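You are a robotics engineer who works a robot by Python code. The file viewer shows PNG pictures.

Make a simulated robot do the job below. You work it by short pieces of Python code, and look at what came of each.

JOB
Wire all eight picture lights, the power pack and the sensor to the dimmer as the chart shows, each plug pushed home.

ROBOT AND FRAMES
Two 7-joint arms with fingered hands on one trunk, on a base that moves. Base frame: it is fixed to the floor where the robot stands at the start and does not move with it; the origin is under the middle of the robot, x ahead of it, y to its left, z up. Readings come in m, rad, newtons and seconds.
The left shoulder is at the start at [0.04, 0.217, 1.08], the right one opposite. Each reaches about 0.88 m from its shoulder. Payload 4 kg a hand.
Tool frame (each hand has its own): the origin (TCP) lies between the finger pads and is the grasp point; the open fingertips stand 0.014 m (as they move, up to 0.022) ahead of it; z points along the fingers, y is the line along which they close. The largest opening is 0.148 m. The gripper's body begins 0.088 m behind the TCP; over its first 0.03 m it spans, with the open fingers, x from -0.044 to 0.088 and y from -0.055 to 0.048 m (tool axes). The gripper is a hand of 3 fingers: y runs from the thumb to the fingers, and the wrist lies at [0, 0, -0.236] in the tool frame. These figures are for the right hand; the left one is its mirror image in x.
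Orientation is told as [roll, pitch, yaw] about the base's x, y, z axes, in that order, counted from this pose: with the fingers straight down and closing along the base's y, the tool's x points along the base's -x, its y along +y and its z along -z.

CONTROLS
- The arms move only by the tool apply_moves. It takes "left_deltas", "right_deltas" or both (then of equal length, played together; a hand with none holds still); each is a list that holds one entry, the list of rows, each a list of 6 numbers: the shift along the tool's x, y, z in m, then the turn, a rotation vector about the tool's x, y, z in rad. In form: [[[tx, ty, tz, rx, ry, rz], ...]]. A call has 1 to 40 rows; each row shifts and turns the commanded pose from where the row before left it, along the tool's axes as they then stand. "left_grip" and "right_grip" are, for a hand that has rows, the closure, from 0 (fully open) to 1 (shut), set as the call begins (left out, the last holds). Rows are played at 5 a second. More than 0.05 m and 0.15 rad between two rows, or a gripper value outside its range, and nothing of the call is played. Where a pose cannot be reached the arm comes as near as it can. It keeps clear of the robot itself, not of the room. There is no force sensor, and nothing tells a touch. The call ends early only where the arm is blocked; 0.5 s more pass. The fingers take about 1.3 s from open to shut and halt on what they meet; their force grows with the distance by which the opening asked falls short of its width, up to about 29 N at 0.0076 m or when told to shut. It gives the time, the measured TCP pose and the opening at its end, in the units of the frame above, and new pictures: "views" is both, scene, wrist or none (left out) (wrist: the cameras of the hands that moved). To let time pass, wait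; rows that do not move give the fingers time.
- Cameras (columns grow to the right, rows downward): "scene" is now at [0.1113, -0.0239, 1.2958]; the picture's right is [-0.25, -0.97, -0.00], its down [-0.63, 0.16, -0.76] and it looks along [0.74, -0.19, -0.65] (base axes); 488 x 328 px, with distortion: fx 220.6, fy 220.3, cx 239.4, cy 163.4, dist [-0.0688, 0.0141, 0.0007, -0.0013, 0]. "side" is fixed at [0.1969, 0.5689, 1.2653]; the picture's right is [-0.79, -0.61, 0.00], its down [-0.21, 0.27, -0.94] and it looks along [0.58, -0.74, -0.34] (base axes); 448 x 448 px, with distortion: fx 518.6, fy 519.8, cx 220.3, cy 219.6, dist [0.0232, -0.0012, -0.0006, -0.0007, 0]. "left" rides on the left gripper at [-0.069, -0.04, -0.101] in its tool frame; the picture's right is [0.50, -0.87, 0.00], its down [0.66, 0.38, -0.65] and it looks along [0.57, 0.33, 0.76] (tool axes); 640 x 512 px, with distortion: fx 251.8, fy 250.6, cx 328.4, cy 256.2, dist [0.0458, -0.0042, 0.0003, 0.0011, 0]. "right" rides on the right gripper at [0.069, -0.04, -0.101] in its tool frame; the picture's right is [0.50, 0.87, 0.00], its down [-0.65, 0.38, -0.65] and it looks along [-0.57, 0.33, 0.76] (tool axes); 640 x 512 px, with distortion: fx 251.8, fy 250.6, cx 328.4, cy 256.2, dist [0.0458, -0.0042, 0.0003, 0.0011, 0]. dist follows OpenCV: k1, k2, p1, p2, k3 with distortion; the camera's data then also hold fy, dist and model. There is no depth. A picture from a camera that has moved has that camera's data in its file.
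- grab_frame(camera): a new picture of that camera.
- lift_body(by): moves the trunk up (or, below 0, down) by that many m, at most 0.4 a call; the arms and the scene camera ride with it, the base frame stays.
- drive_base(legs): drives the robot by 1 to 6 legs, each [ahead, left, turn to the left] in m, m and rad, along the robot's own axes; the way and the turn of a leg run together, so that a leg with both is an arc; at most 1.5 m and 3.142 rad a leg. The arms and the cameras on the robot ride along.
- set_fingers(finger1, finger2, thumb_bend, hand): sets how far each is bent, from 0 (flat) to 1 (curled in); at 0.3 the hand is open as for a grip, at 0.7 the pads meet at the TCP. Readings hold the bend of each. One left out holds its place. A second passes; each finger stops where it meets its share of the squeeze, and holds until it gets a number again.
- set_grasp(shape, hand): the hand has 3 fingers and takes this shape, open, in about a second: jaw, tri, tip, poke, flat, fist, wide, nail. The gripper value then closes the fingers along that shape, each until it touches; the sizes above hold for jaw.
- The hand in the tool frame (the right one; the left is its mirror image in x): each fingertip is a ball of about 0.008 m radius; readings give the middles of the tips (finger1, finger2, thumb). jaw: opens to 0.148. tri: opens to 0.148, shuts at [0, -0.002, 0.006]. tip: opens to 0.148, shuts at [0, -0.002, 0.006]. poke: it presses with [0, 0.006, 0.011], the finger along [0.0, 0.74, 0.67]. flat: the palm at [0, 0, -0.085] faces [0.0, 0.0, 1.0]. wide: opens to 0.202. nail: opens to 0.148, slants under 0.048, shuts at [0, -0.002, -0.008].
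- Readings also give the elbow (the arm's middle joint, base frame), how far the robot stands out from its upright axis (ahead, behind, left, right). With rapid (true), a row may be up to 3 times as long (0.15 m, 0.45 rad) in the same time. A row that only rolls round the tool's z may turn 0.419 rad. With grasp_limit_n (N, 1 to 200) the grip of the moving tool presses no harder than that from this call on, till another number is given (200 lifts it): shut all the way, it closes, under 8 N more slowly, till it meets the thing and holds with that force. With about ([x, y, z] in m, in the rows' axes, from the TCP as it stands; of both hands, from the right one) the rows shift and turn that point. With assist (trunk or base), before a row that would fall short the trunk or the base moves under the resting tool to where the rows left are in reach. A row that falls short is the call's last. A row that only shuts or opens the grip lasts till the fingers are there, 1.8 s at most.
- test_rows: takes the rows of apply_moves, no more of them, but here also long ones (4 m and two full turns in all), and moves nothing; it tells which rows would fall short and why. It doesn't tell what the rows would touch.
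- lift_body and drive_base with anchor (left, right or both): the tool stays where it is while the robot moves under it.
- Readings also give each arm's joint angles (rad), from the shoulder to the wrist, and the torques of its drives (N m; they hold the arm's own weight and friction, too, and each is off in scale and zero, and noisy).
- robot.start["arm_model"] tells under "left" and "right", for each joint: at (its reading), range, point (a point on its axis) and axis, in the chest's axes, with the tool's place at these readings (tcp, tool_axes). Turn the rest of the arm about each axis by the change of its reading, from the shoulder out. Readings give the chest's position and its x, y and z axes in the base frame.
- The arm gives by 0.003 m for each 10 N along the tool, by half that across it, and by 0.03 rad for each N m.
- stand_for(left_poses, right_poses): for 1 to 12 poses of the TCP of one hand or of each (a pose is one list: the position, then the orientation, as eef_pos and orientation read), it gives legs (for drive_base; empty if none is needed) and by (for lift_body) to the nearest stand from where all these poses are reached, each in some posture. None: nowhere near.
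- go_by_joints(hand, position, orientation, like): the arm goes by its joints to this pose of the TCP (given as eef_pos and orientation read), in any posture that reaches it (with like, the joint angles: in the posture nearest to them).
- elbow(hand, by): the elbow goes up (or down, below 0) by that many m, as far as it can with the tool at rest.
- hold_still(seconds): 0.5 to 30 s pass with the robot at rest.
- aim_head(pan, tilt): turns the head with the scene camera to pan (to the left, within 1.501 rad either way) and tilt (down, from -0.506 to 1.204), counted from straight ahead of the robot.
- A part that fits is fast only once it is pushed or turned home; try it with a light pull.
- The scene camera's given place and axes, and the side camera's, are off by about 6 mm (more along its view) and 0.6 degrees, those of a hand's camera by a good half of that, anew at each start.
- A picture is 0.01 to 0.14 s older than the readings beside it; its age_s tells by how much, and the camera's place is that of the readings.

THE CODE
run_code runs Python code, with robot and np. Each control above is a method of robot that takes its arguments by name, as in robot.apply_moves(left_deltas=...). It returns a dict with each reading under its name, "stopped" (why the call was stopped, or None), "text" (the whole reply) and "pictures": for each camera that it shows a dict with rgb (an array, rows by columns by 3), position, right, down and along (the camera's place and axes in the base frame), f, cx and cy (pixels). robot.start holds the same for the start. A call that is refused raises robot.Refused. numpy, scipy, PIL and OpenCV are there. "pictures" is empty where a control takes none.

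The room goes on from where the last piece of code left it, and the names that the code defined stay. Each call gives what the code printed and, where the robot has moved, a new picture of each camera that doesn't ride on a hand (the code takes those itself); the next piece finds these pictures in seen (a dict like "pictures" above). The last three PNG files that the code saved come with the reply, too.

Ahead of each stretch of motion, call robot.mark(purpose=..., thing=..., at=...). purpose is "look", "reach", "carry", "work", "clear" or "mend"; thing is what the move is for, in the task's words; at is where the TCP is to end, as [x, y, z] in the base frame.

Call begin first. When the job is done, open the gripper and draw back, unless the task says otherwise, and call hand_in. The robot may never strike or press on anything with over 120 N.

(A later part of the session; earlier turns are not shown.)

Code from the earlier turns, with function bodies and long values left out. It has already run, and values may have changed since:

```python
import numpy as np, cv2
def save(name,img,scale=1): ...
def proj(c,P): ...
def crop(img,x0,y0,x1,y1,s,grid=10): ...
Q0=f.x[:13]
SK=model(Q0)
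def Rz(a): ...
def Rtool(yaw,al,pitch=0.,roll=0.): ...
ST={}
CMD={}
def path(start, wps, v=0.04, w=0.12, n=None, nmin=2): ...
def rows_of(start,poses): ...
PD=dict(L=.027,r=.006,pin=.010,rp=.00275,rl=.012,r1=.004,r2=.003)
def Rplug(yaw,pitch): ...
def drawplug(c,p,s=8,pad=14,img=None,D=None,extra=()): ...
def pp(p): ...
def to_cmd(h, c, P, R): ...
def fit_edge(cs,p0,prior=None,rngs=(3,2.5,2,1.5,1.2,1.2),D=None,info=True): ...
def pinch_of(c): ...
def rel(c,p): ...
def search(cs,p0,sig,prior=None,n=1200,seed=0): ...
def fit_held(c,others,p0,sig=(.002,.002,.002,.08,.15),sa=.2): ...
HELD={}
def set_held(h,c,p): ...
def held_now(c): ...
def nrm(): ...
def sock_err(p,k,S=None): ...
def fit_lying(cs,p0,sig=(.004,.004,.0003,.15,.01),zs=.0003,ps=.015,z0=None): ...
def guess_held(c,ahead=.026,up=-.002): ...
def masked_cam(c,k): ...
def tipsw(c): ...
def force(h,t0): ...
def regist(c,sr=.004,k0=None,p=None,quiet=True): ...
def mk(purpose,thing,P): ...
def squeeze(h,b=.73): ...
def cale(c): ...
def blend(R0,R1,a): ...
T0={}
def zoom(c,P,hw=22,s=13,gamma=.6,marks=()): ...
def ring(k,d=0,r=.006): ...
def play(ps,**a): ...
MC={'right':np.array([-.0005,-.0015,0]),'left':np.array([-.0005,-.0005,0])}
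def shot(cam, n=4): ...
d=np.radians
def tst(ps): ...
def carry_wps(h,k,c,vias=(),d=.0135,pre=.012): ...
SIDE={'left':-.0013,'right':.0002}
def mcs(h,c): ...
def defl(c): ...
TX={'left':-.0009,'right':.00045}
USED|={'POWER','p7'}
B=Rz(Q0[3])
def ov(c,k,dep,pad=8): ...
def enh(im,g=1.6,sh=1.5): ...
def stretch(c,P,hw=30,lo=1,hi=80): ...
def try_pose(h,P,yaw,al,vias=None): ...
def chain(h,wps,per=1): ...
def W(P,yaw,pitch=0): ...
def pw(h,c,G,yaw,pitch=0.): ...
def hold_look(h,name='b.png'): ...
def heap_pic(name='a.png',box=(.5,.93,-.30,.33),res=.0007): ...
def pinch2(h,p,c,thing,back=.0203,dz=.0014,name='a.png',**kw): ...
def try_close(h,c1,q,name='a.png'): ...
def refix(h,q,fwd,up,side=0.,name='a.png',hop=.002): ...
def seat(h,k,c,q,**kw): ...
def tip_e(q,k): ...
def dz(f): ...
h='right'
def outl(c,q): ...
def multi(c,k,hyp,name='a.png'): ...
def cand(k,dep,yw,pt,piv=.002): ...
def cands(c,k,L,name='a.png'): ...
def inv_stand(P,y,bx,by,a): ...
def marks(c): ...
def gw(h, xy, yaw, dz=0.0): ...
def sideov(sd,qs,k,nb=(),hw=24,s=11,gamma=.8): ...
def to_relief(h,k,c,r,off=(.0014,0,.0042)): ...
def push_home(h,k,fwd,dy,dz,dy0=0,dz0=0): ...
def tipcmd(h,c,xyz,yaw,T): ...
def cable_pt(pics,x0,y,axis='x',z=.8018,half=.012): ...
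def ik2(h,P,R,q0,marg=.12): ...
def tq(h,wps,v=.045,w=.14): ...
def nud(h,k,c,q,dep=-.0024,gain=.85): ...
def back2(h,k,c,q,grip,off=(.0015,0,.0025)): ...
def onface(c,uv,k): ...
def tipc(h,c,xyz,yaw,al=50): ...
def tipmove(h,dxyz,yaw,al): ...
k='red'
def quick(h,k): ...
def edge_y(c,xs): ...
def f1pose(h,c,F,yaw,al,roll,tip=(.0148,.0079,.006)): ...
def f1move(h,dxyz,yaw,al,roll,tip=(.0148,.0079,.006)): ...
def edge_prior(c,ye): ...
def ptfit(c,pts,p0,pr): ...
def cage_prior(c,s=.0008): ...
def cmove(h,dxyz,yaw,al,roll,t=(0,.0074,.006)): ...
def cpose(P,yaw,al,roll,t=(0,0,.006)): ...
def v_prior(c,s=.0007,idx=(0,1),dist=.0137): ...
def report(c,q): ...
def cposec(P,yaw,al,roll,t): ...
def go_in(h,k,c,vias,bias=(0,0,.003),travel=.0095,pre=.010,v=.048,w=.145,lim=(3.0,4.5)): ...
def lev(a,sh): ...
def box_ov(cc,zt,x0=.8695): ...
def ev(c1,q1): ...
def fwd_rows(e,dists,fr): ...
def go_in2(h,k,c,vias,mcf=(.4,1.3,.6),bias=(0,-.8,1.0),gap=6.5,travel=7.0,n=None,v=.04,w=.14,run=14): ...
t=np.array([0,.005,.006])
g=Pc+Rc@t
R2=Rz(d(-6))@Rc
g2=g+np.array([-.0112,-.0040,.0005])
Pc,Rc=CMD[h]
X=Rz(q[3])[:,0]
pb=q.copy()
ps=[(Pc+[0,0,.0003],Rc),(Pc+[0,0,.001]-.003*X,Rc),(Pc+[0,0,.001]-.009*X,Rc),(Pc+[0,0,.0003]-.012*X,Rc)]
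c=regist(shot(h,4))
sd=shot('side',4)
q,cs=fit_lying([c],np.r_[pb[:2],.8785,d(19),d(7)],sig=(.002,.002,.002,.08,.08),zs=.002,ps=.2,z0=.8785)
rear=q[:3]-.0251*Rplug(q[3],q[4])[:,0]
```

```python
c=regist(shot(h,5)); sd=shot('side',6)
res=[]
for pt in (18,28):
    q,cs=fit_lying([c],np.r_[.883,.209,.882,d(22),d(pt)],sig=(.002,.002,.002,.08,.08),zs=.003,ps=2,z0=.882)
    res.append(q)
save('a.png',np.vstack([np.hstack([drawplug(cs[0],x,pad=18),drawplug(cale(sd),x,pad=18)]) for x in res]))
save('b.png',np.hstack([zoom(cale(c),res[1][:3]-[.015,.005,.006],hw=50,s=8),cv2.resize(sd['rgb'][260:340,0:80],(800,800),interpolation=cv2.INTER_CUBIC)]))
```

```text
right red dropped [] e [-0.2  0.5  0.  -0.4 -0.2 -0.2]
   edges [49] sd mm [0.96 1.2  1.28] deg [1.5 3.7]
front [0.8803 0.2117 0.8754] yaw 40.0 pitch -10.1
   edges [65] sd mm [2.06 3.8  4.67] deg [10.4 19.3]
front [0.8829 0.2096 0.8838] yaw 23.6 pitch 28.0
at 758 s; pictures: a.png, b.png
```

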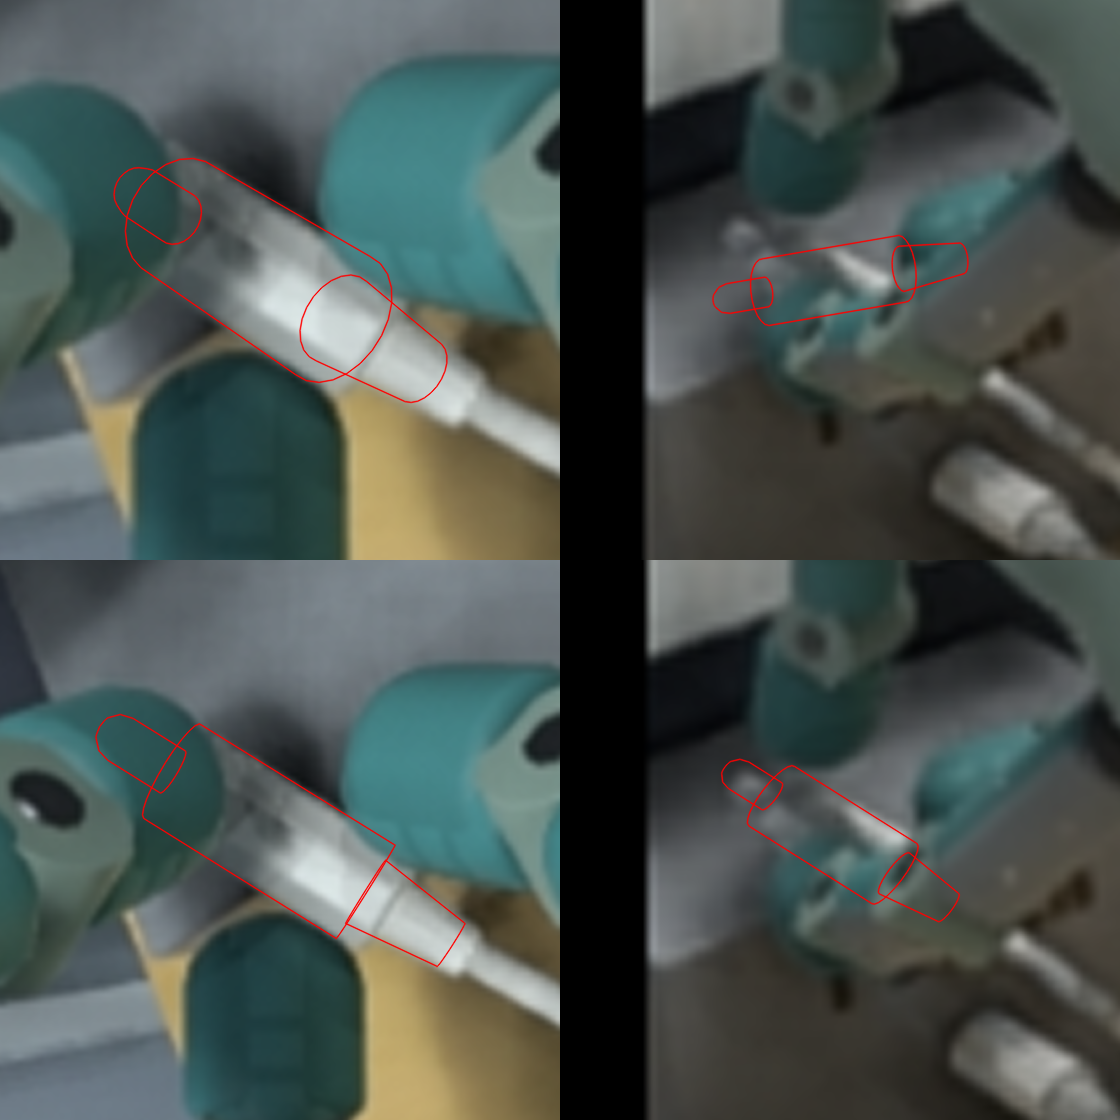

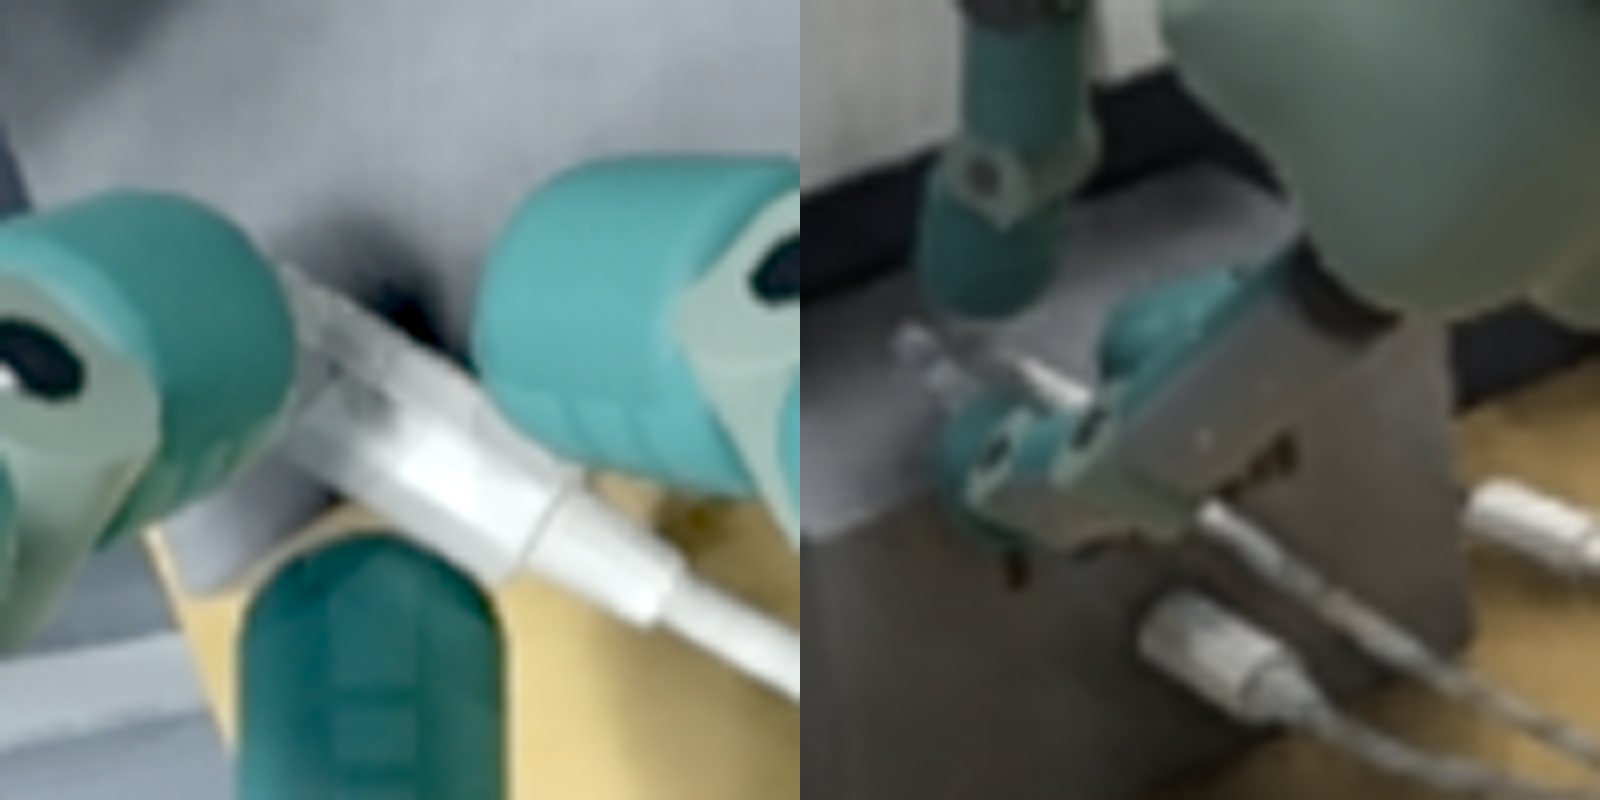

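```python
dz('fit_lying'); dz('fit_edge'); dz('search')
```

```text
fit_lying (cs, p0, sig=(0.004, 0.004, 0.0003, 0.15, 0.01), zs=0.0003, ps=0.015, z0=None) zs ps z0 cs GET_ITER c SWAP BUILD_LIST SWAP GET_ITER to L2 =>c; cale c CALL LIST_APPEND to L1 END_FOR POP_TOP =>cs; =>c; np array|self p0 float CALL =>p0; z0 to L3 ZP to L4 z0 =>z0; ps z0 zs BUILD_TUPLE <code object <lambda> at 0x7f0a29b064f0, file "<string>", line 5> MAKE_FUNCTION closure =>pr; search cs, p0 sig, pr 800 ('n',) CALL_KW =>q; fit_edge cs, q pr (1.5, 1.2, 1.2) ('rngs',) CALL_KW =>q; print pp q CALL CALL POP_TOP q, cs BUILD_TUPLE RETURN_VALUE SWAP POP_TOP SWAP =>c; RERAISE
fit_edge (cs, p0, prior=None, rngs=(3, 2.5, 2, 1.5, 1.2, 1.2), D=None, info=True) prior obs pi rg np array|self p0 float CALL =>p, p; copy|self CALL =>pi; prior to L1 pi BUILD_TUPLE <code object <lambda> at 0x7f0a298781f0, file "<string>", line 47> MAKE_FUNCTION closure =>prior; rngs GET_ITER to L5 =>rg; cs GET_ITER c SWAP BUILD_LIST SWAP GET_ITER to L4 =>c, c; BUILD_TUPLE edge_obs c, p rg D CALL + LIST_APPEND to L3 END_FOR POP_TOP SWAP =>c; =>obs; obs prior rg BUILD_TUPLE <code object res at 0x557851be6e30, file "<string>", line 50> MAKE_FUNCTION closure =>res; least_squares res, p 0.001 BUILD_LIST 3 * 0.05 BUILD_LIST 2 * + 15 ('x_scale', 'max_nfev') CALL_KW =>f, f; x =>p; to L2 END_FOR POP_TOP info TO_BOOL to L8 np sqrt|self np diag|self np linalg inv|self f jac T f jac @ CALL CALL CALL =>sd; print '   edges' obs GET_ITER o SWAP BUILD_LIST SWAP GET_ITER to L7 =>o; len o 1 BINARY_SUBSCR CALL LIST_APPEND to L6 END_FOR POP_TOP SWAP =>o; 'sd mm' np round|self sd None 3 BINARY_SLICE 1000.0 * 2 CALL 'deg' np round|self np degrees|self sd 3 None BINARY_SLICE CALL 1 CALL CALL POP_TOP p RETURN_VALUE SWAP POP_TOP SWAP =>c; RERAISE SWAP POP_TOP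 SWAP =>o; RERAISE
search (cs, p0, sig, prior=None, n=1200, seed=0) V s np random default_rng|self seed CALL =>rg; np array|self p0 float CALL =>p0; np array|self sig float CALL =>sig; cs GET_ITER to L2 =>c; prep c CALL POP_TOP to L1 END_FOR POP_TOP <code object <lambda> at 0x7f0a29b04960, file "<string>", line 26> MAKE_FUNCTION =>mid; mid p0 None BINARY_SUBSCR -1 CALL 0 BINARY_SUBSCR =>mu; np diag|self sig 2 ** CALL =>C, p0; =>best; range 9 CALL GET_ITER EXTENDED_ARG to L11 =>it; it 5 bool(<) to L4 1.6 to L5 0.8 =>s; cs GET_ITER c SWAP BUILD_LIST SWAP GET_ITER to L7 =>c; outline c, best 1.5 ('step',) CALL_KW LIST_APPEND to L6 END_FOR POP_TOP =>os_; =>c; rg multivariate_normal|self mu, C n CALL =>M, mid; M 1 CALL =>V; sum V s BUILD_TUPLE <code object <genexpr> at 0x7f0a297a2780, file "<string>", line 30> MAKE_FUNCTION closure zip cs, os_ CALL GET_ITER CALL CALL =>sc; prior to L10 sc 0.35 np array|self V GET_ITER v SWAP BUILD_LIST SWAP GET_ITER to L9 =>v; np sum|self prior v CALL 2 ** CALL LIST_APPEND to L8 END_FOR POP_TOP SWAP =>v; CALL * - =>sc; np argsort|self sc UNARY_NEGATIVE CALL None n 16 // BINARY_SLICE =>el; M el BINARY_SUBSCR mean|self 0 CALL =>mu; np cov|self M el BINARY_SUBSCR T CALL 1.3 * np diag|self sig 0.015 * 2 ** CALL + =>C, mid; mu None BINARY_SUBSCR 1 CALL 0 BINARY_SUBSCR =>best; EXTENDED_ARG to L3 END_FOR POP_TOP best RETURN_VALUE SWAP POP_TOP SWAP =>c; RERAISE SWAP POP_TOP SWAP =>v; RERAISE
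at 758 s; pictures: none, as the robot has not moved
```

```python
E0=SK['POWER'].copy(); E0[2]=.8695
def edge_d(p):
    X=Rplug(p[3],p[4])[:,0]; n=np.cross(X,B[:,1]); n/=np.linalg.norm(n)
    return (p[:3]-E0)@n
sdc=cale(sd)
def pr_e(p):
    X=Rplug(p[3],p[4])[:,0]
    u=np.array(proj(sdc,p[:3]+.008*X)).ravel()-[10.6,293.4]
    # cable point on the axis, a little below it
    a=np.array(proj(sdc,p[:3])).ravel(); b_=np.array(proj(sdc,p[:3]-.05*X)).ravel(); t=(b_-a)/np.linalg.norm(b_-a)
    e=(np.array([41.0,311.0])-a); e=e[0]*t[1]-e[1]*t[0]
    return np.r_[(edge_d(p)-.0060)/.0003,u/.8,e/1.0,(p[4]-d(26))/.1]
cs=[cale(c)]
q=search(cs,np.r_[.8815,.209,.883,d(23),d(27)],(.001,.001,.001,.04,.04),pr_e,n=800)
q=fit_edge(cs,q,pr_e,rngs=(1.5,1.2,1.2))
print(pp(q),np.round(pr_e(q),1)); ev(c,q)
save('a.png',np.hstack([drawplug(cs[0],q,pad=18),drawplug(sdc,q,pad=18)]))
```

```text
edges [70] sd mm [0.53 0.44 0.59] deg [0.9 1.7]
front [0.8816 0.2093 0.8826] yaw 24.8 pitch 26.2 [-0.2 -1.1 -0.7 -0.   0. ]
behind 22.6 side 1.1 tips above axis 6.6 defl 3.1 G [0.861  0.1986 0.8785] m-c [1.2 0.  0.2]
at 758 s; pictures: a.png
```

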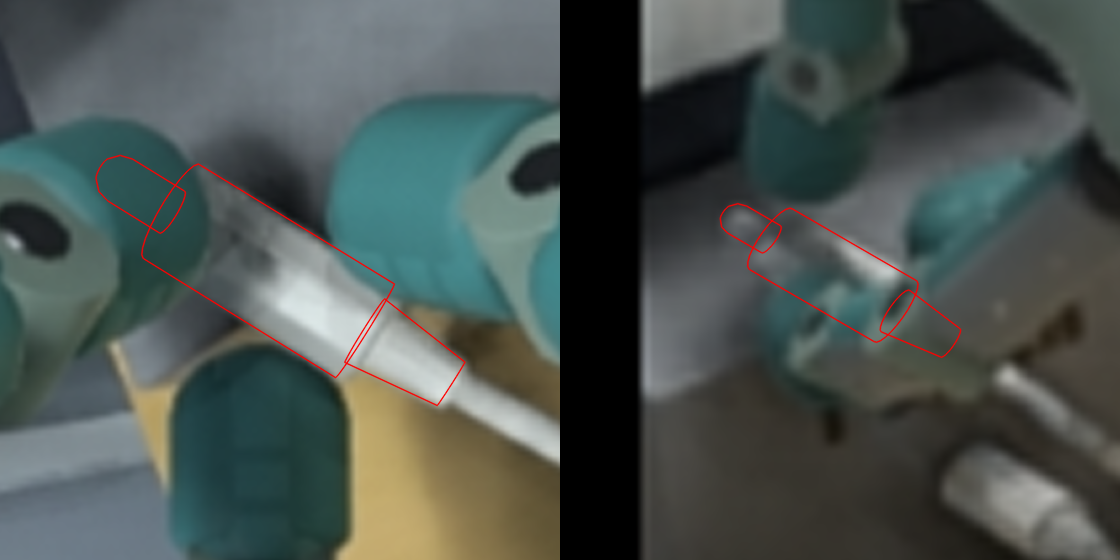

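```python
pb=q.copy()
def relief_pose(p,al,yaw=None,back=.0335,dn=.0002,roll=0.):
    Rp=Rplug(p[3],p[4]); G=p[:3]-back*Rp[:,0]-dn*Rp[:,2]
    R=Rtool(p[3] if yaw is None else d(yaw),d(al),0.,d(roll))
    return G-R@[TX[h],.006,.006],R
G=to_cmd(h,c,*relief_pose(pb,75,yaw=22))
mc=mcs(h,c); G=(G[0]+mc-np.array([.001,-.0003,.0006]),G[1])
Pc,Rc=CMD[h]; t=np.array([0,.006,.006])
g0=Pc+Rc@t; g1=G[0]+G[1]@t
def mid(a,b_,z):
    R=blend(Rc,G[1],a); g=g0+(g1-g0)*np.array([b_,b_,z]); return (g-R@t,R)
ps=[mid(.2,.4,.05),mid(.5,.9,.25),mid(.8,1.05,.65),G]
print(g0,g1)
if tst({h:ps}):
    mk('reach','red light plug: strain relief',G[0])
    play({h:ps},right_grip=.895)
    c=regist(shot(h,3)); sd=shot('side',3); sdc=cale(sd)
    pr2=lambda p:np.r_[(edge_d(p)-.0060)/.0003,(p[4]-d(26))/.04,(p[3]-d(25))/.06]
    cs=[cale(c)]
    q=search(cs,pb,(.0015,.001,.001,.03,.03),pr2,n=400); q=fit_edge(cs,q,pr2,rngs=(1.5,1.2))
    print(pp(q)); ev(c,q); ev(c,pb)
    save('a.png',np.hstack([drawplug(cs[0],q,pad=18),drawplug(sdc,q,pad=18)]))
```

```text
[0.8609 0.1986 0.8792] [0.8535 0.1971 0.8668]
4 rows: every row is in reach
right fingertips at the last pose, as now bent (base frame): [[0.862, 0.183, 0.866], [0.851, 0.21, 0.866], [0.86, 0.198, 0.889]]
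  right t=759.8 m-c [ 0.7 -0.9  1.6] q [ 1.32  0.3  -1.92  1.68  0.3  -1.51 -0.8 ]
   right red dropped [] e [-0.3  0.8  0.2 -0.7 -0.2 -0.3]
   edges [46] sd mm [0.61 0.62 0.4 ] deg [1.2 1.9]
front [0.8777 0.2075 0.8803] yaw 23.0 pitch 25.4
behind 31.0 side 1.5 tips above axis -2.1 defl 1.6 G [0.8533 0.1955 0.8651] m-c [ 0.8 -1.9 -0.4]
behind 36.0 side 0.6 tips above axis -1.8 defl 1.6 G [0.8533 0.1955 0.8651] m-c [ 0.8 -1.9 -0.4]
at 761 s; pictures: scene, side, a.png
```

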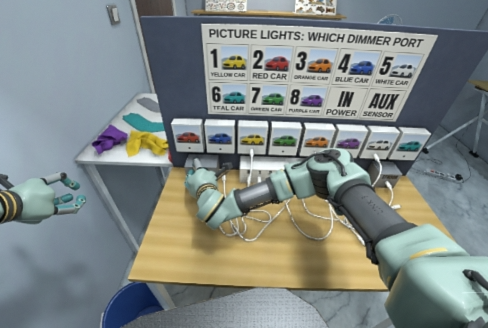

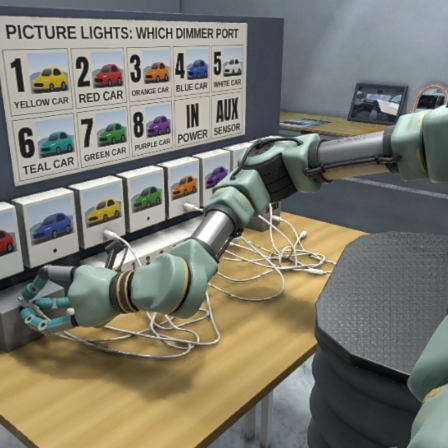

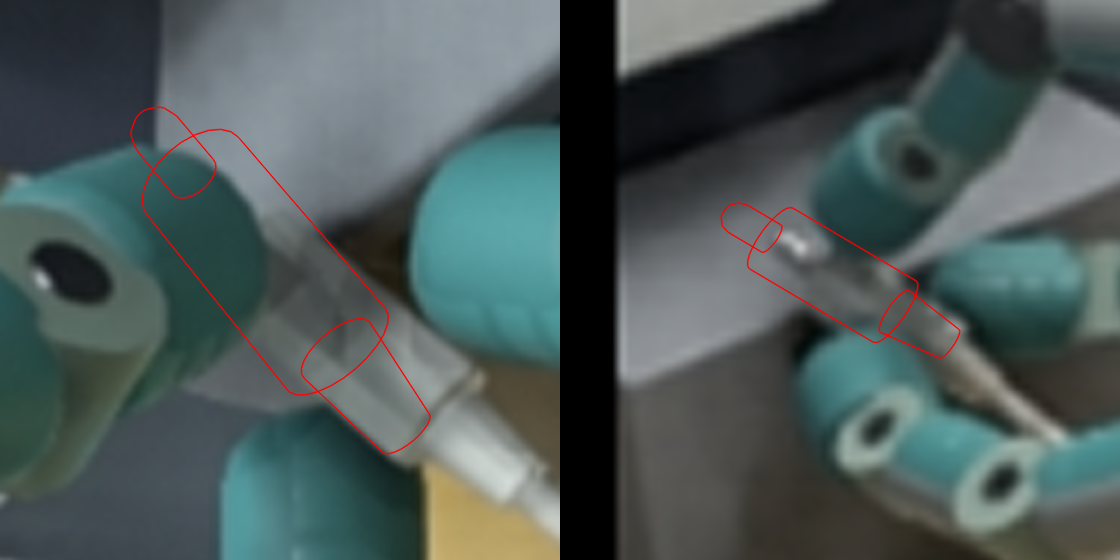

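```python
c=regist(shot(h,4)); sd=shot('side',4); sdc=cale(sd)
save('a.png',np.hstack([cv2.resize(c['rgb'][130:350,220:440],(800,800),interpolation=cv2.INTER_CUBIC),cv2.resize(sd['rgb'][260:360,0:100],(800,800),interpolation=cv2.INTER_CUBIC)]))
```

```text
right red dropped [] e [-0.3  0.8  0.2 -0.8 -0.2 -0.4]
at 761 s; pictures: a.png
```

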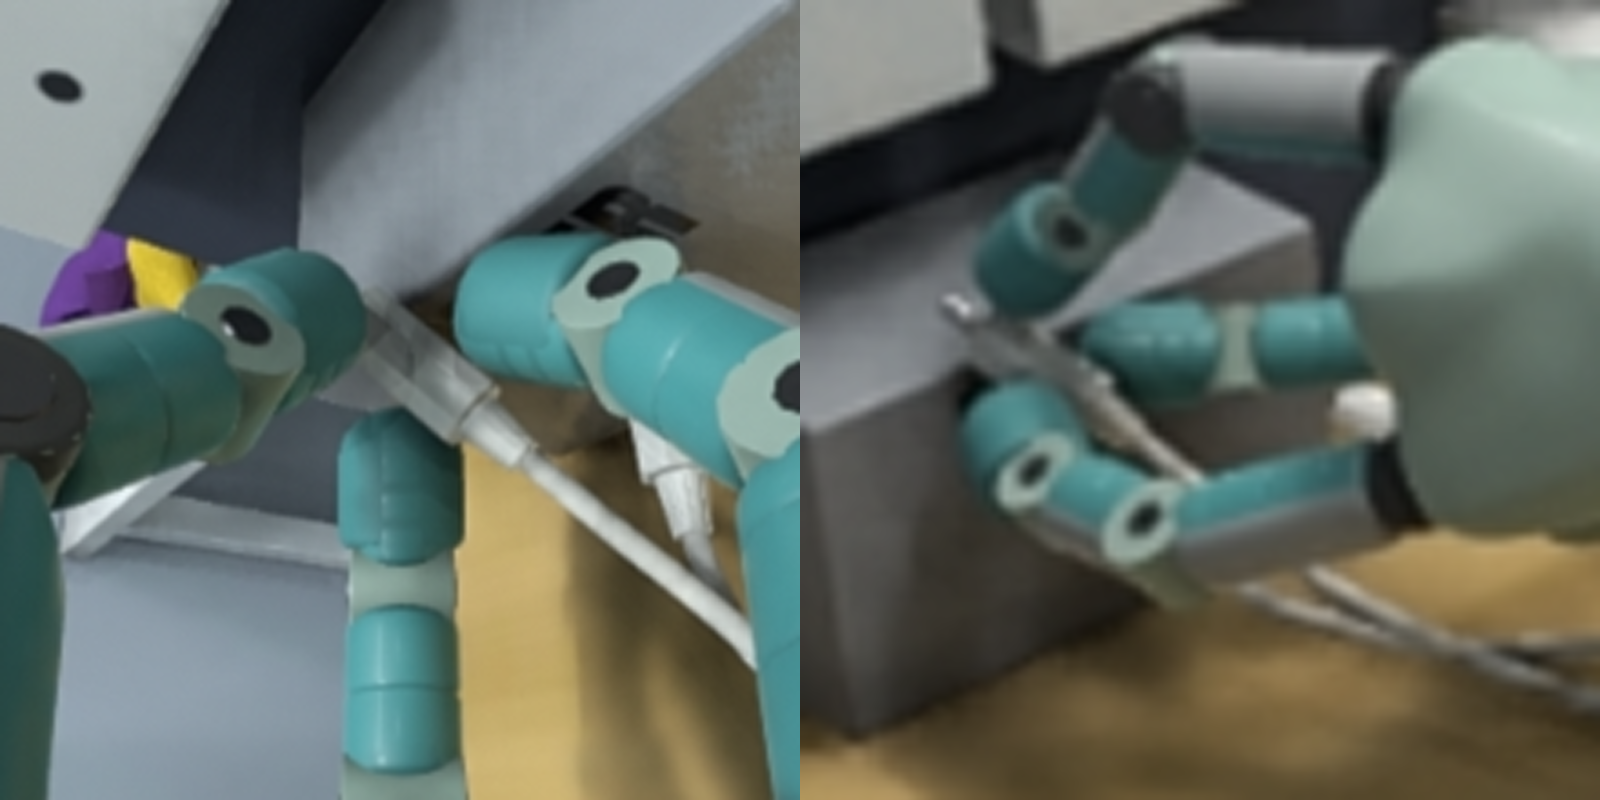

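```python
def pr3(p):
    X=Rplug(p[3],p[4])[:,0]
    u=np.array(proj(sdc,p[:3]+.008*X)).ravel()-[(958-800)/8-.5,260+306/8-.5]
    a=np.array(proj(sdc,p[:3])).ravel(); b_=np.array(proj(sdc,p[:3]-.05*X)).ravel(); t=(b_-a)/np.linalg.norm(b_-a)
    e=(np.array([(1150-800)/8-.5,260+443/8-.5])-a); e=e[0]*t[1]-e[1]*t[0]
    return np.r_[(edge_d(p)-.0060)/.0006,u/.8,e/.6]
cs=[cale(c)]
q=search(cs,np.r_[.872,.204,.877,d(23),d(28)],(.0015,.001,.001,.04,.04),pr3,n=800); q=fit_edge(cs,q,pr3,rngs=(1.5,1.2,1.2))
print(pp(q),np.round(pr3(q),1)); ev(c,q)
Rp=Rplug(q[3],q[4]); print(np.round((tipsw(c)-q[:3])@Rp*1e3,1), np.round(c['tips']*1e3,1))
save('a.png',np.hstack([drawplug(cs[0],q,pad=18),drawplug(sdc,q,pad=18)]))
```

```text
edges [92] sd mm [0.3  0.44 0.46] deg [0.9 1.5]
front [0.8684 0.2044 0.8761] yaw 29.0 pitch 35.5 [ 0.2 -1.5 -0.3  0.3]
behind 20.7 side 0.4 tips above axis 1.2 defl 1.4 G [0.8533 0.1956 0.8651] m-c [ 0.8 -1.9 -0.4]
[[-23.4 -16.2   0.8]
 [-18.9  15.3  -1. ]
 [ -3.1  -0.6  16. ]] [[ 16.1   9.2   6.4]
 [-15.7   8.    7.1]
 [ -0.4 -15.6   5.6]]
at 761 s; pictures: a.png
```

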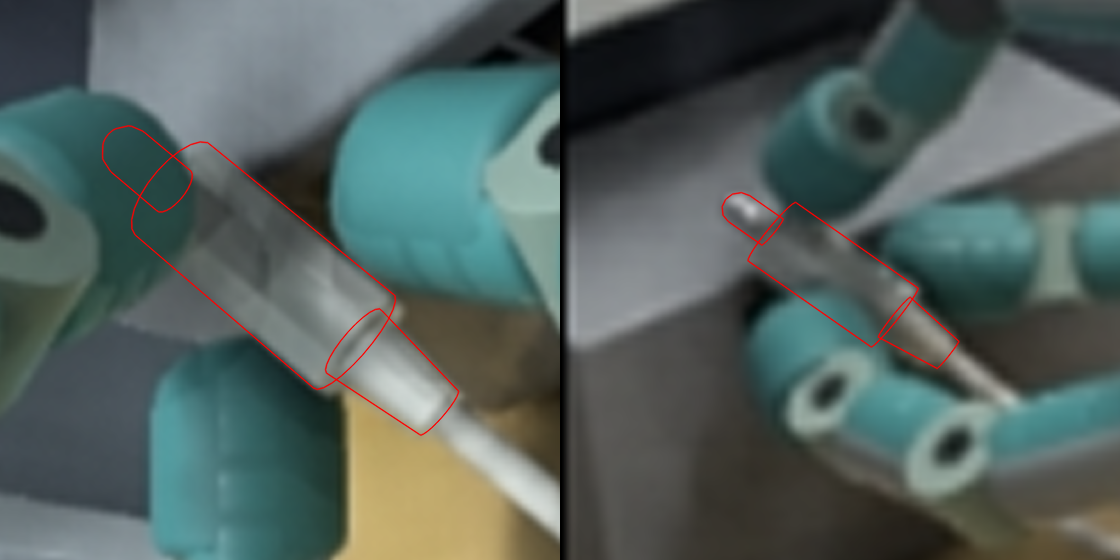

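```python
pb=q.copy()
squeeze(h,.73)
c=regist(shot(h,4)); sd=shot('side',4); sdc=cale(sd)
p0=pb.copy(); p0[:3]+=Rplug(pb[3],pb[4])@[.0026,0,.002]; p0[3]=d(24); p0[4]=d(31)
q,cs=fit_held(c,[],p0,sig=(.0015,.0015,.0015,.05,.06),sa=.2)
set_held(h,c,q)
save('a.png',np.hstack([drawplug(cs[0],q,pad=18),drawplug(sdc,q,pad=18)]))
```

```text
tips [[12.1, 3.0, 5.7], [-11.5, 1.6, 6.4], [-0.4, -15.6, 5.5]]
   right red dropped [] e [-0.3  0.8  0.2 -0.8 -0.2 -0.4]
   edges [66] sd mm [0.44 1.03 1.28] deg [2.5 4.3]
front [0.8713 0.2046 0.8773] yaw 27.3 pitch 26.6 | ahead 20.1 side -0.1 up -1.8 | alpha 48.0 yaw-in-hand -4.7
at 761 s; pictures: scene, side, a.png
```

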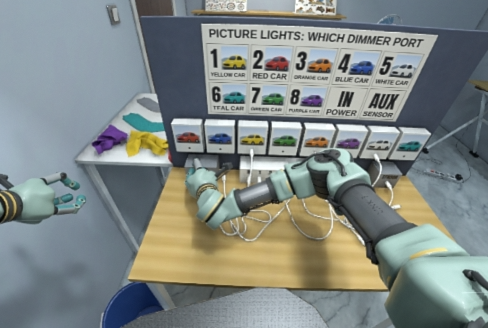

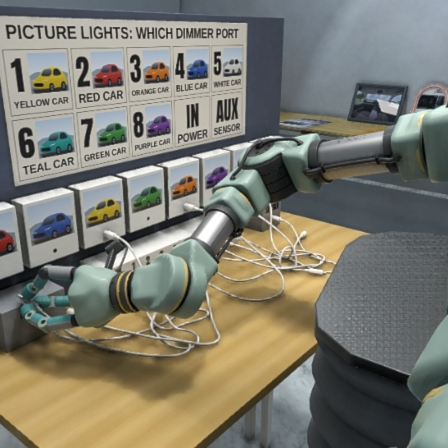

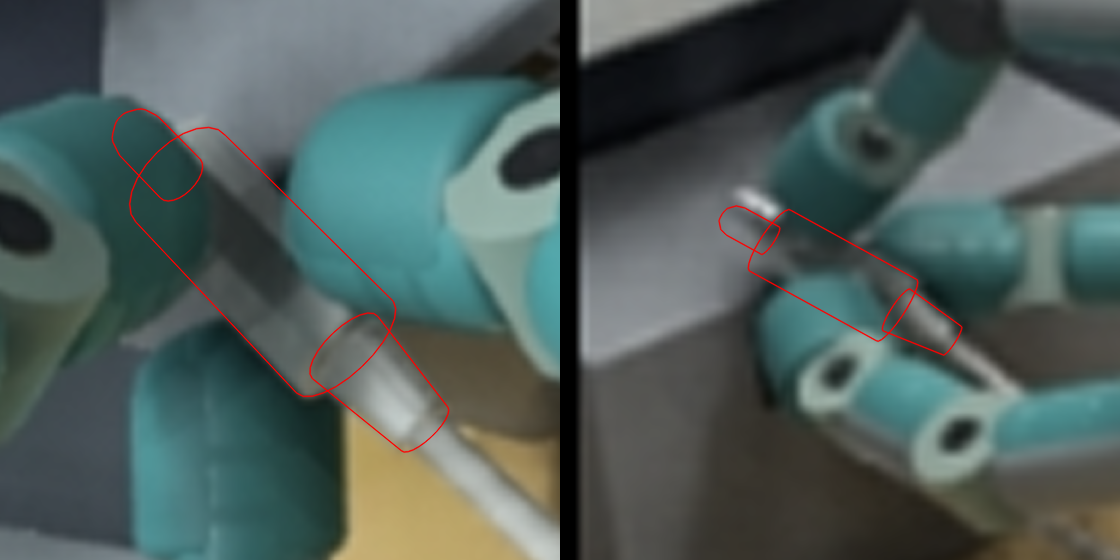

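```python
o=np.array(proj(sdc,q[:3]+.008*Rplug(q[3],q[4])[:,0])).ravel(); o2=np.array(proj(sdc,q[:3]-.036*Rplug(q[3],q[4])[:,0])).ravel()
print(o,o2)
save('b.png',crop(sdc['rgb'],5,275,65,335,14))
tipu=o+np.array([742-733,194-218])/8; relu=o2+np.array([949-953,338-340])/8
def pr4(p):
    X=Rplug(p[3],p[4])[:,0]
    u=np.array(proj(sdc,p[:3]+.008*X)).ravel()-tipu
    v=np.array(proj(sdc,p[:3]-.036*X)).ravel()-relu
    G,R=pinch_of(c); e=(p[:3]-G); e=e-(e@X)*X
    return np.r_[u/.7,v/.7,(e@R[:,0])/.0006]
cs=[cale(c)]
q=search(cs,np.r_[q[:2],q[2]+.002,d(23),d(32)],(.0015,.001,.001,.04,.04),pr4,n=800); q=fit_edge(cs,q,pr4,rngs=(1.5,1.2,1.2))
print(pp(q),np.round(pr4(q),1),rel(c,q)); print(np.round((tipsw(c)-q[:3])@Rplug(q[3],q[4])*1e3,1))
save('a.png',np.hstack([drawplug(cs[0],q,pad=18),drawplug(sdc,q,pad=18)]))
```

```text
[ 16.6052 296.8293] [ 41.774  310.6698]
   edges [66] sd mm [0.41 0.55 0.6 ] deg [1.2 1.7]
front [0.871  0.2029 0.8799] yaw 23.8 pitch 32.3 [ 0.2  0.9 -0.1  0.9  0.5] ahead 20.4 side 0.3 up -1.1 | alpha 42.4 yaw-in-hand -1.6
[[-21.4 -11.5   1. ]
 [-19.3  12.1   1.2]
 [ -7.5   0.8  13.5]]
at 761 s; pictures: b.png, a.png
```

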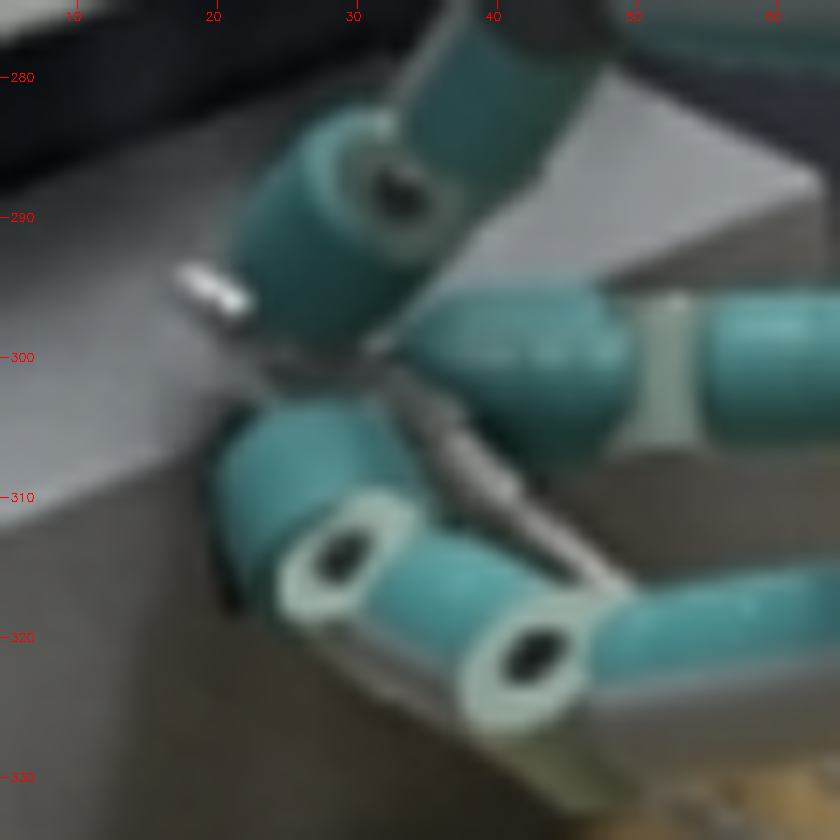

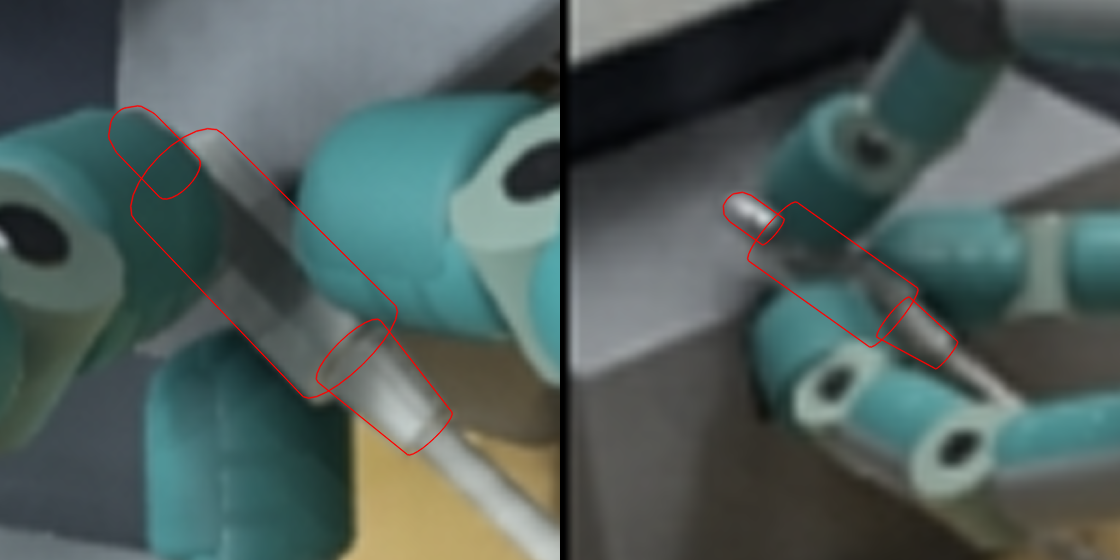

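```python
set_held(h,c,q); HELD0=HELD[h]
def quick2(h,k,n=3,name='a.png'):
    c=shot(h,n); keep=HELD[h]; HELD[h]=HELD0; pe=held_now(c)
    regist(c,k0=k,p=pe); pe=held_now(c)
    Rp=Rplug(pe[3],pe[4])
    def pr(p):
        X=Rplug(p[3],p[4])[:,0]
        a=(p[:3]-.0204*X-(pe[:3]-.0204*Rp[:,0]))@Rp; b_=(p[:3]-.0075*X-(pe[:3]-.0075*Rp[:,0]))@Rp
        return np.r_[a[0]/.001,a[1]/.0004,a[2]/.0006,b_[2]/.0003,(p[3]-pe[3])/.04]
    cs=[masked_cam(c,k)]
    q=search(cs,pe,(.001,.0007,.0007,.03,.03),pr,n=200); q=fit_edge(cs,q,pr,rngs=(1.5,1.2))
    set_held(h,c,q)
    print('  ',rel(c,q),'tip',np.round(tip_e(q,k)*1e3,1),'rigid',np.round(tip_e(pe,k)*1e3,1),'yaw/pitch',np.round(np.degrees([q[3]-Q0[3],q[4]]),1),'m-c',np.round(mcs(h,c)@B*1e3,1))
    save(name,np.hstack([drawplug(cs[0],q,pad=18,extra=[SK[k]]),cv2.resize(zoom(cale(c),SK[k],hw=20,s=14,marks=[ring(k,0,.0036)]),(560,560))]))
    return c,q
def arrive(h,k,c,vias,mcf,bias,gap=6.5,run=14,n=None,v=.04,w=.14):
    wps=carry_wps(h,k,c,vias=vias,d=PD['pin']+gap*1e-3,pre=run*1e-3)
    b_=MC[h]+B@(np.array(bias)-np.array(mcf))*1e-3
    A=(wps[-2][0]+b_,wps[-2][1]); E=(wps[-1][0]+b_,wps[-1][1])
    mid=(A[0]+(E[0]-A[0])*.15,A[1])
    ps=path(CMD[h],wps[:-2]+[mid],v=v,w=w,n=n); m=len(ps)
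    ok=lambda ps:(lambda r:np.linalg.norm(r[:,3:],axis=1).max()<.149 and np.linalg.norm(r[:,:3],axis=1).max()<.0495)(np.array(rows_of(CMD[h],ps)))
    while not ok(ps):
        m+=1; ps=path(CMD[h],wps[:-2]+[mid],v=v,w=w,n=m)
    return ps+[(A[0]+(E[0]-A[0])*a,A[1]) for a in (.62,1.0)]
ps=arrive(h,'red',c,[pw(h,c,(.852,.201,.884),19,25)],mcf=(.5,-.6,-1.0),bias=(0,-.6,.5))
if tst({h:ps}):
    mk('carry','red light plug',ps[-1][0])
    play({h:ps})
    c,q=quick2(h,'red')
```

```text
9 rows: every row is in reach
right fingertips at the last pose, as now bent (base frame): [[0.87, 0.21, 0.924], [0.872, 0.233, 0.925], [0.885, 0.221, 0.937]]
  right t=763.6 m-c [ 1.3 -2.3  1. ] q [ 1.49  0.03 -1.58  1.22  1.32 -1.81 -1.02]
   right red dropped [] e [ 0.5  0.6  0.2 -0.6  0.5  0. ]
   edges [53] sd mm [0.4  0.39 0.48] deg [1.3 2. ]
   ahead 20.4 side 1.0 up -0.7 | alpha 41.9 yaw-in-hand -1.6 tip [-5.  -1.9  0.8] rigid [-5.1 -1.9  0.7] yaw/pitch [-0.   0.7] m-c [ 1.8 -1.5 -0.6]
at 764 s; pictures: scene, side, a.png
```

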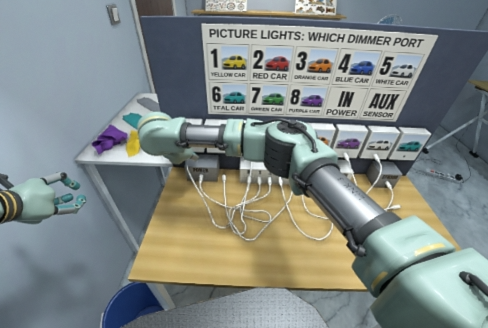

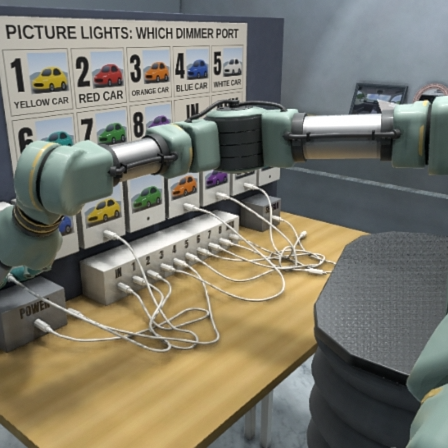

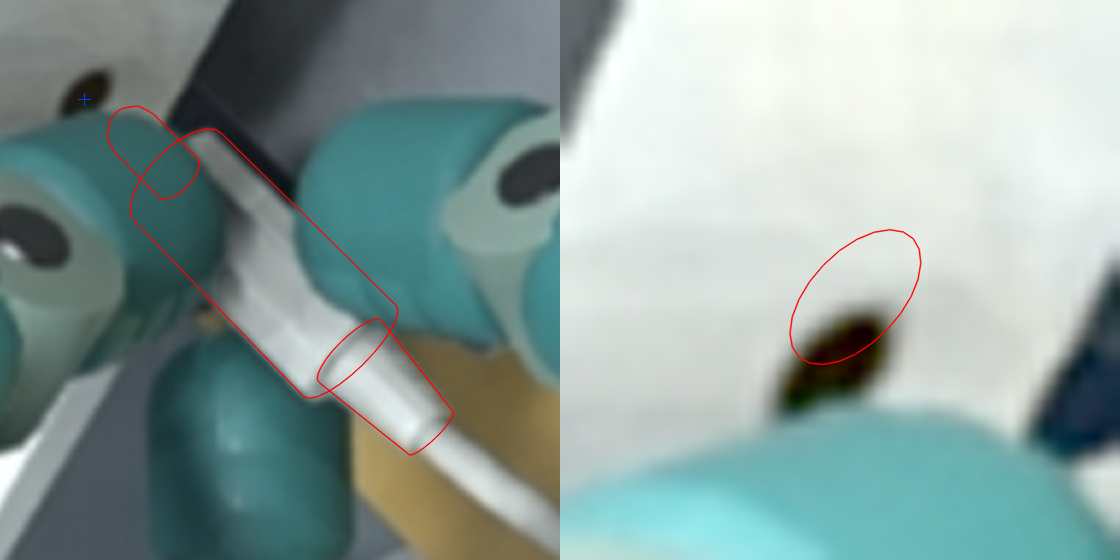

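```python
def quick2(h,k,n=3,name='a.png',pts=(.0204,.0075),sg=(.0006,.0003)):
    c=shot(h,n); keep=HELD[h]; HELD[h]=HELD0; pe=held_now(c)
    regist(c,k0=k,p=pe); pe=held_now(c)
    Rp=Rplug(pe[3],pe[4])
    def pr(p):
        X=Rplug(p[3],p[4])[:,0]
        a=(p[:3]-pts[0]*X-(pe[:3]-pts[0]*Rp[:,0]))@Rp; b_=(p[:3]-pts[1]*X-(pe[:3]-pts[1]*Rp[:,0]))@Rp
        return np.r_[a[0]/.001,a[1]/.0004,a[2]/sg[0],b_[2]/sg[1],(p[3]-pe[3])/.04]
    cs=[masked_cam(c,k)]
    q=search(cs,pe,(.001,.0007,.0007,.03,.03),pr,n=200); q=fit_edge(cs,q,pr,rngs=(1.5,1.2))
    set_held(h,c,q)
    print('  ',rel(c,q),'tip',np.round(tip_e(q,k)*1e3,1),'rigid',np.round(tip_e(pe,k)*1e3,1),'yaw/pitch',np.round(np.degrees([q[3]-Q0[3],q[4]]),1),'m-c',np.round(mcs(h,c)@B*1e3,1))
    if name: save(name,np.hstack([drawplug(cs[0],q,pad=18,extra=[SK[k]]),cv2.resize(zoom(c,SK[k],hw=20,s=14,marks=[ring(k,0,.0036)]),(560,560))]))
    return c,q
mk('work','red plug: enter the socket',CMD[h][0]+.012*nrm())
play({h:fwd_rows(np.array([0,-.0009,.0009]),[1.8,3.4],[.7,1])})
c,q=quick2(h,'red')
```

```text
right t=764.4 m-c [ 4.2 -0.3 -0.1] q [ 1.49  0.02 -1.58  1.19  1.31 -1.79 -1.05]
   right red dropped [] e [-0.2 -0.3 -0.1  0.3 -0.2 -0. ]
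   edges [56] sd mm [0.25 0.35 0.45] deg [1.2 1.9]
   ahead 20.1 side 1.1 up -0.6 | alpha 42.2 yaw-in-hand -1.8 tip [-1.6  0.1  0.1] rigid [-1.5 -0.1  0.2] yaw/pitch [0.2 0.4] m-c [ 1.  -0.1 -0.7]
at 764 s; pictures: scene, side, a.png
```

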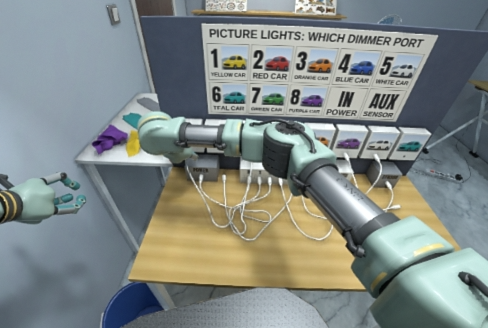

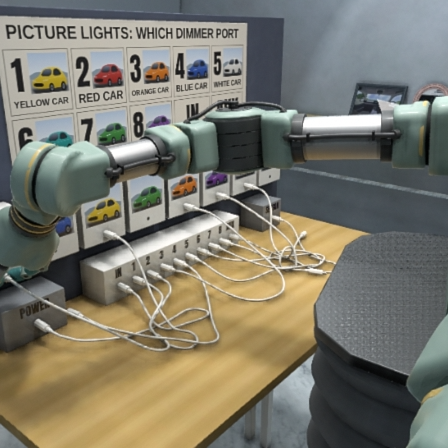

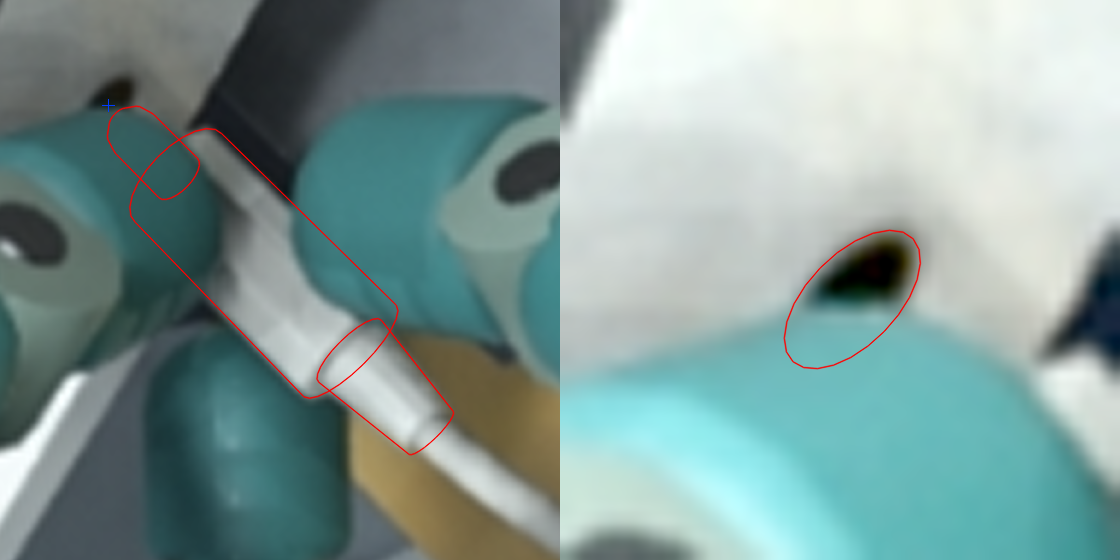

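```python
T0[h]=np.array(ST[h+'_joint torques'])
play({h:fwd_rows(np.array([0,.0008,0]),[1.2,3.0,5.2,7.4],[.7,1,1,1])})
USED.add('red')
c,q=quick2(h,'red',n=4)
print('F',force(h,T0[h])); sock_err(q,'red'); print(np.round((tipsw(c)-SK[k])@B*1e3,1))
```

```text
right t=765.6 m-c [ 0.2 -0.5  2. ] q [ 1.49  0.02 -1.57  1.16  1.3  -1.77 -1.08]
   right  dropped [] e [0. 0. 0. 0. 0. 0.]
   edges [51] sd mm [0.44 0.42 0.48] deg [1.3 2. ]
   ahead 20.7 side 1.1 up -0.3 | alpha 42.7 yaw-in-hand 0.3 tip [ 3.6 -1.3  0.8] rigid [ 3.6 -0.2  1. ] yaw/pitch [-1.8 -0.2] m-c [-1.1  0.3  0.3]
F 4.3
   front vs red: depth -5.9 side -1.0 up 0.9 | tip side -1.3 up 0.8 | yaw -1.8 pitch -0.2
[[-27.4 -10.6   0.2]
 [-25.7  12.1   2.2]
 [-13.5   0.5  14.6]]
at 766 s; pictures: scene, side, a.png
```

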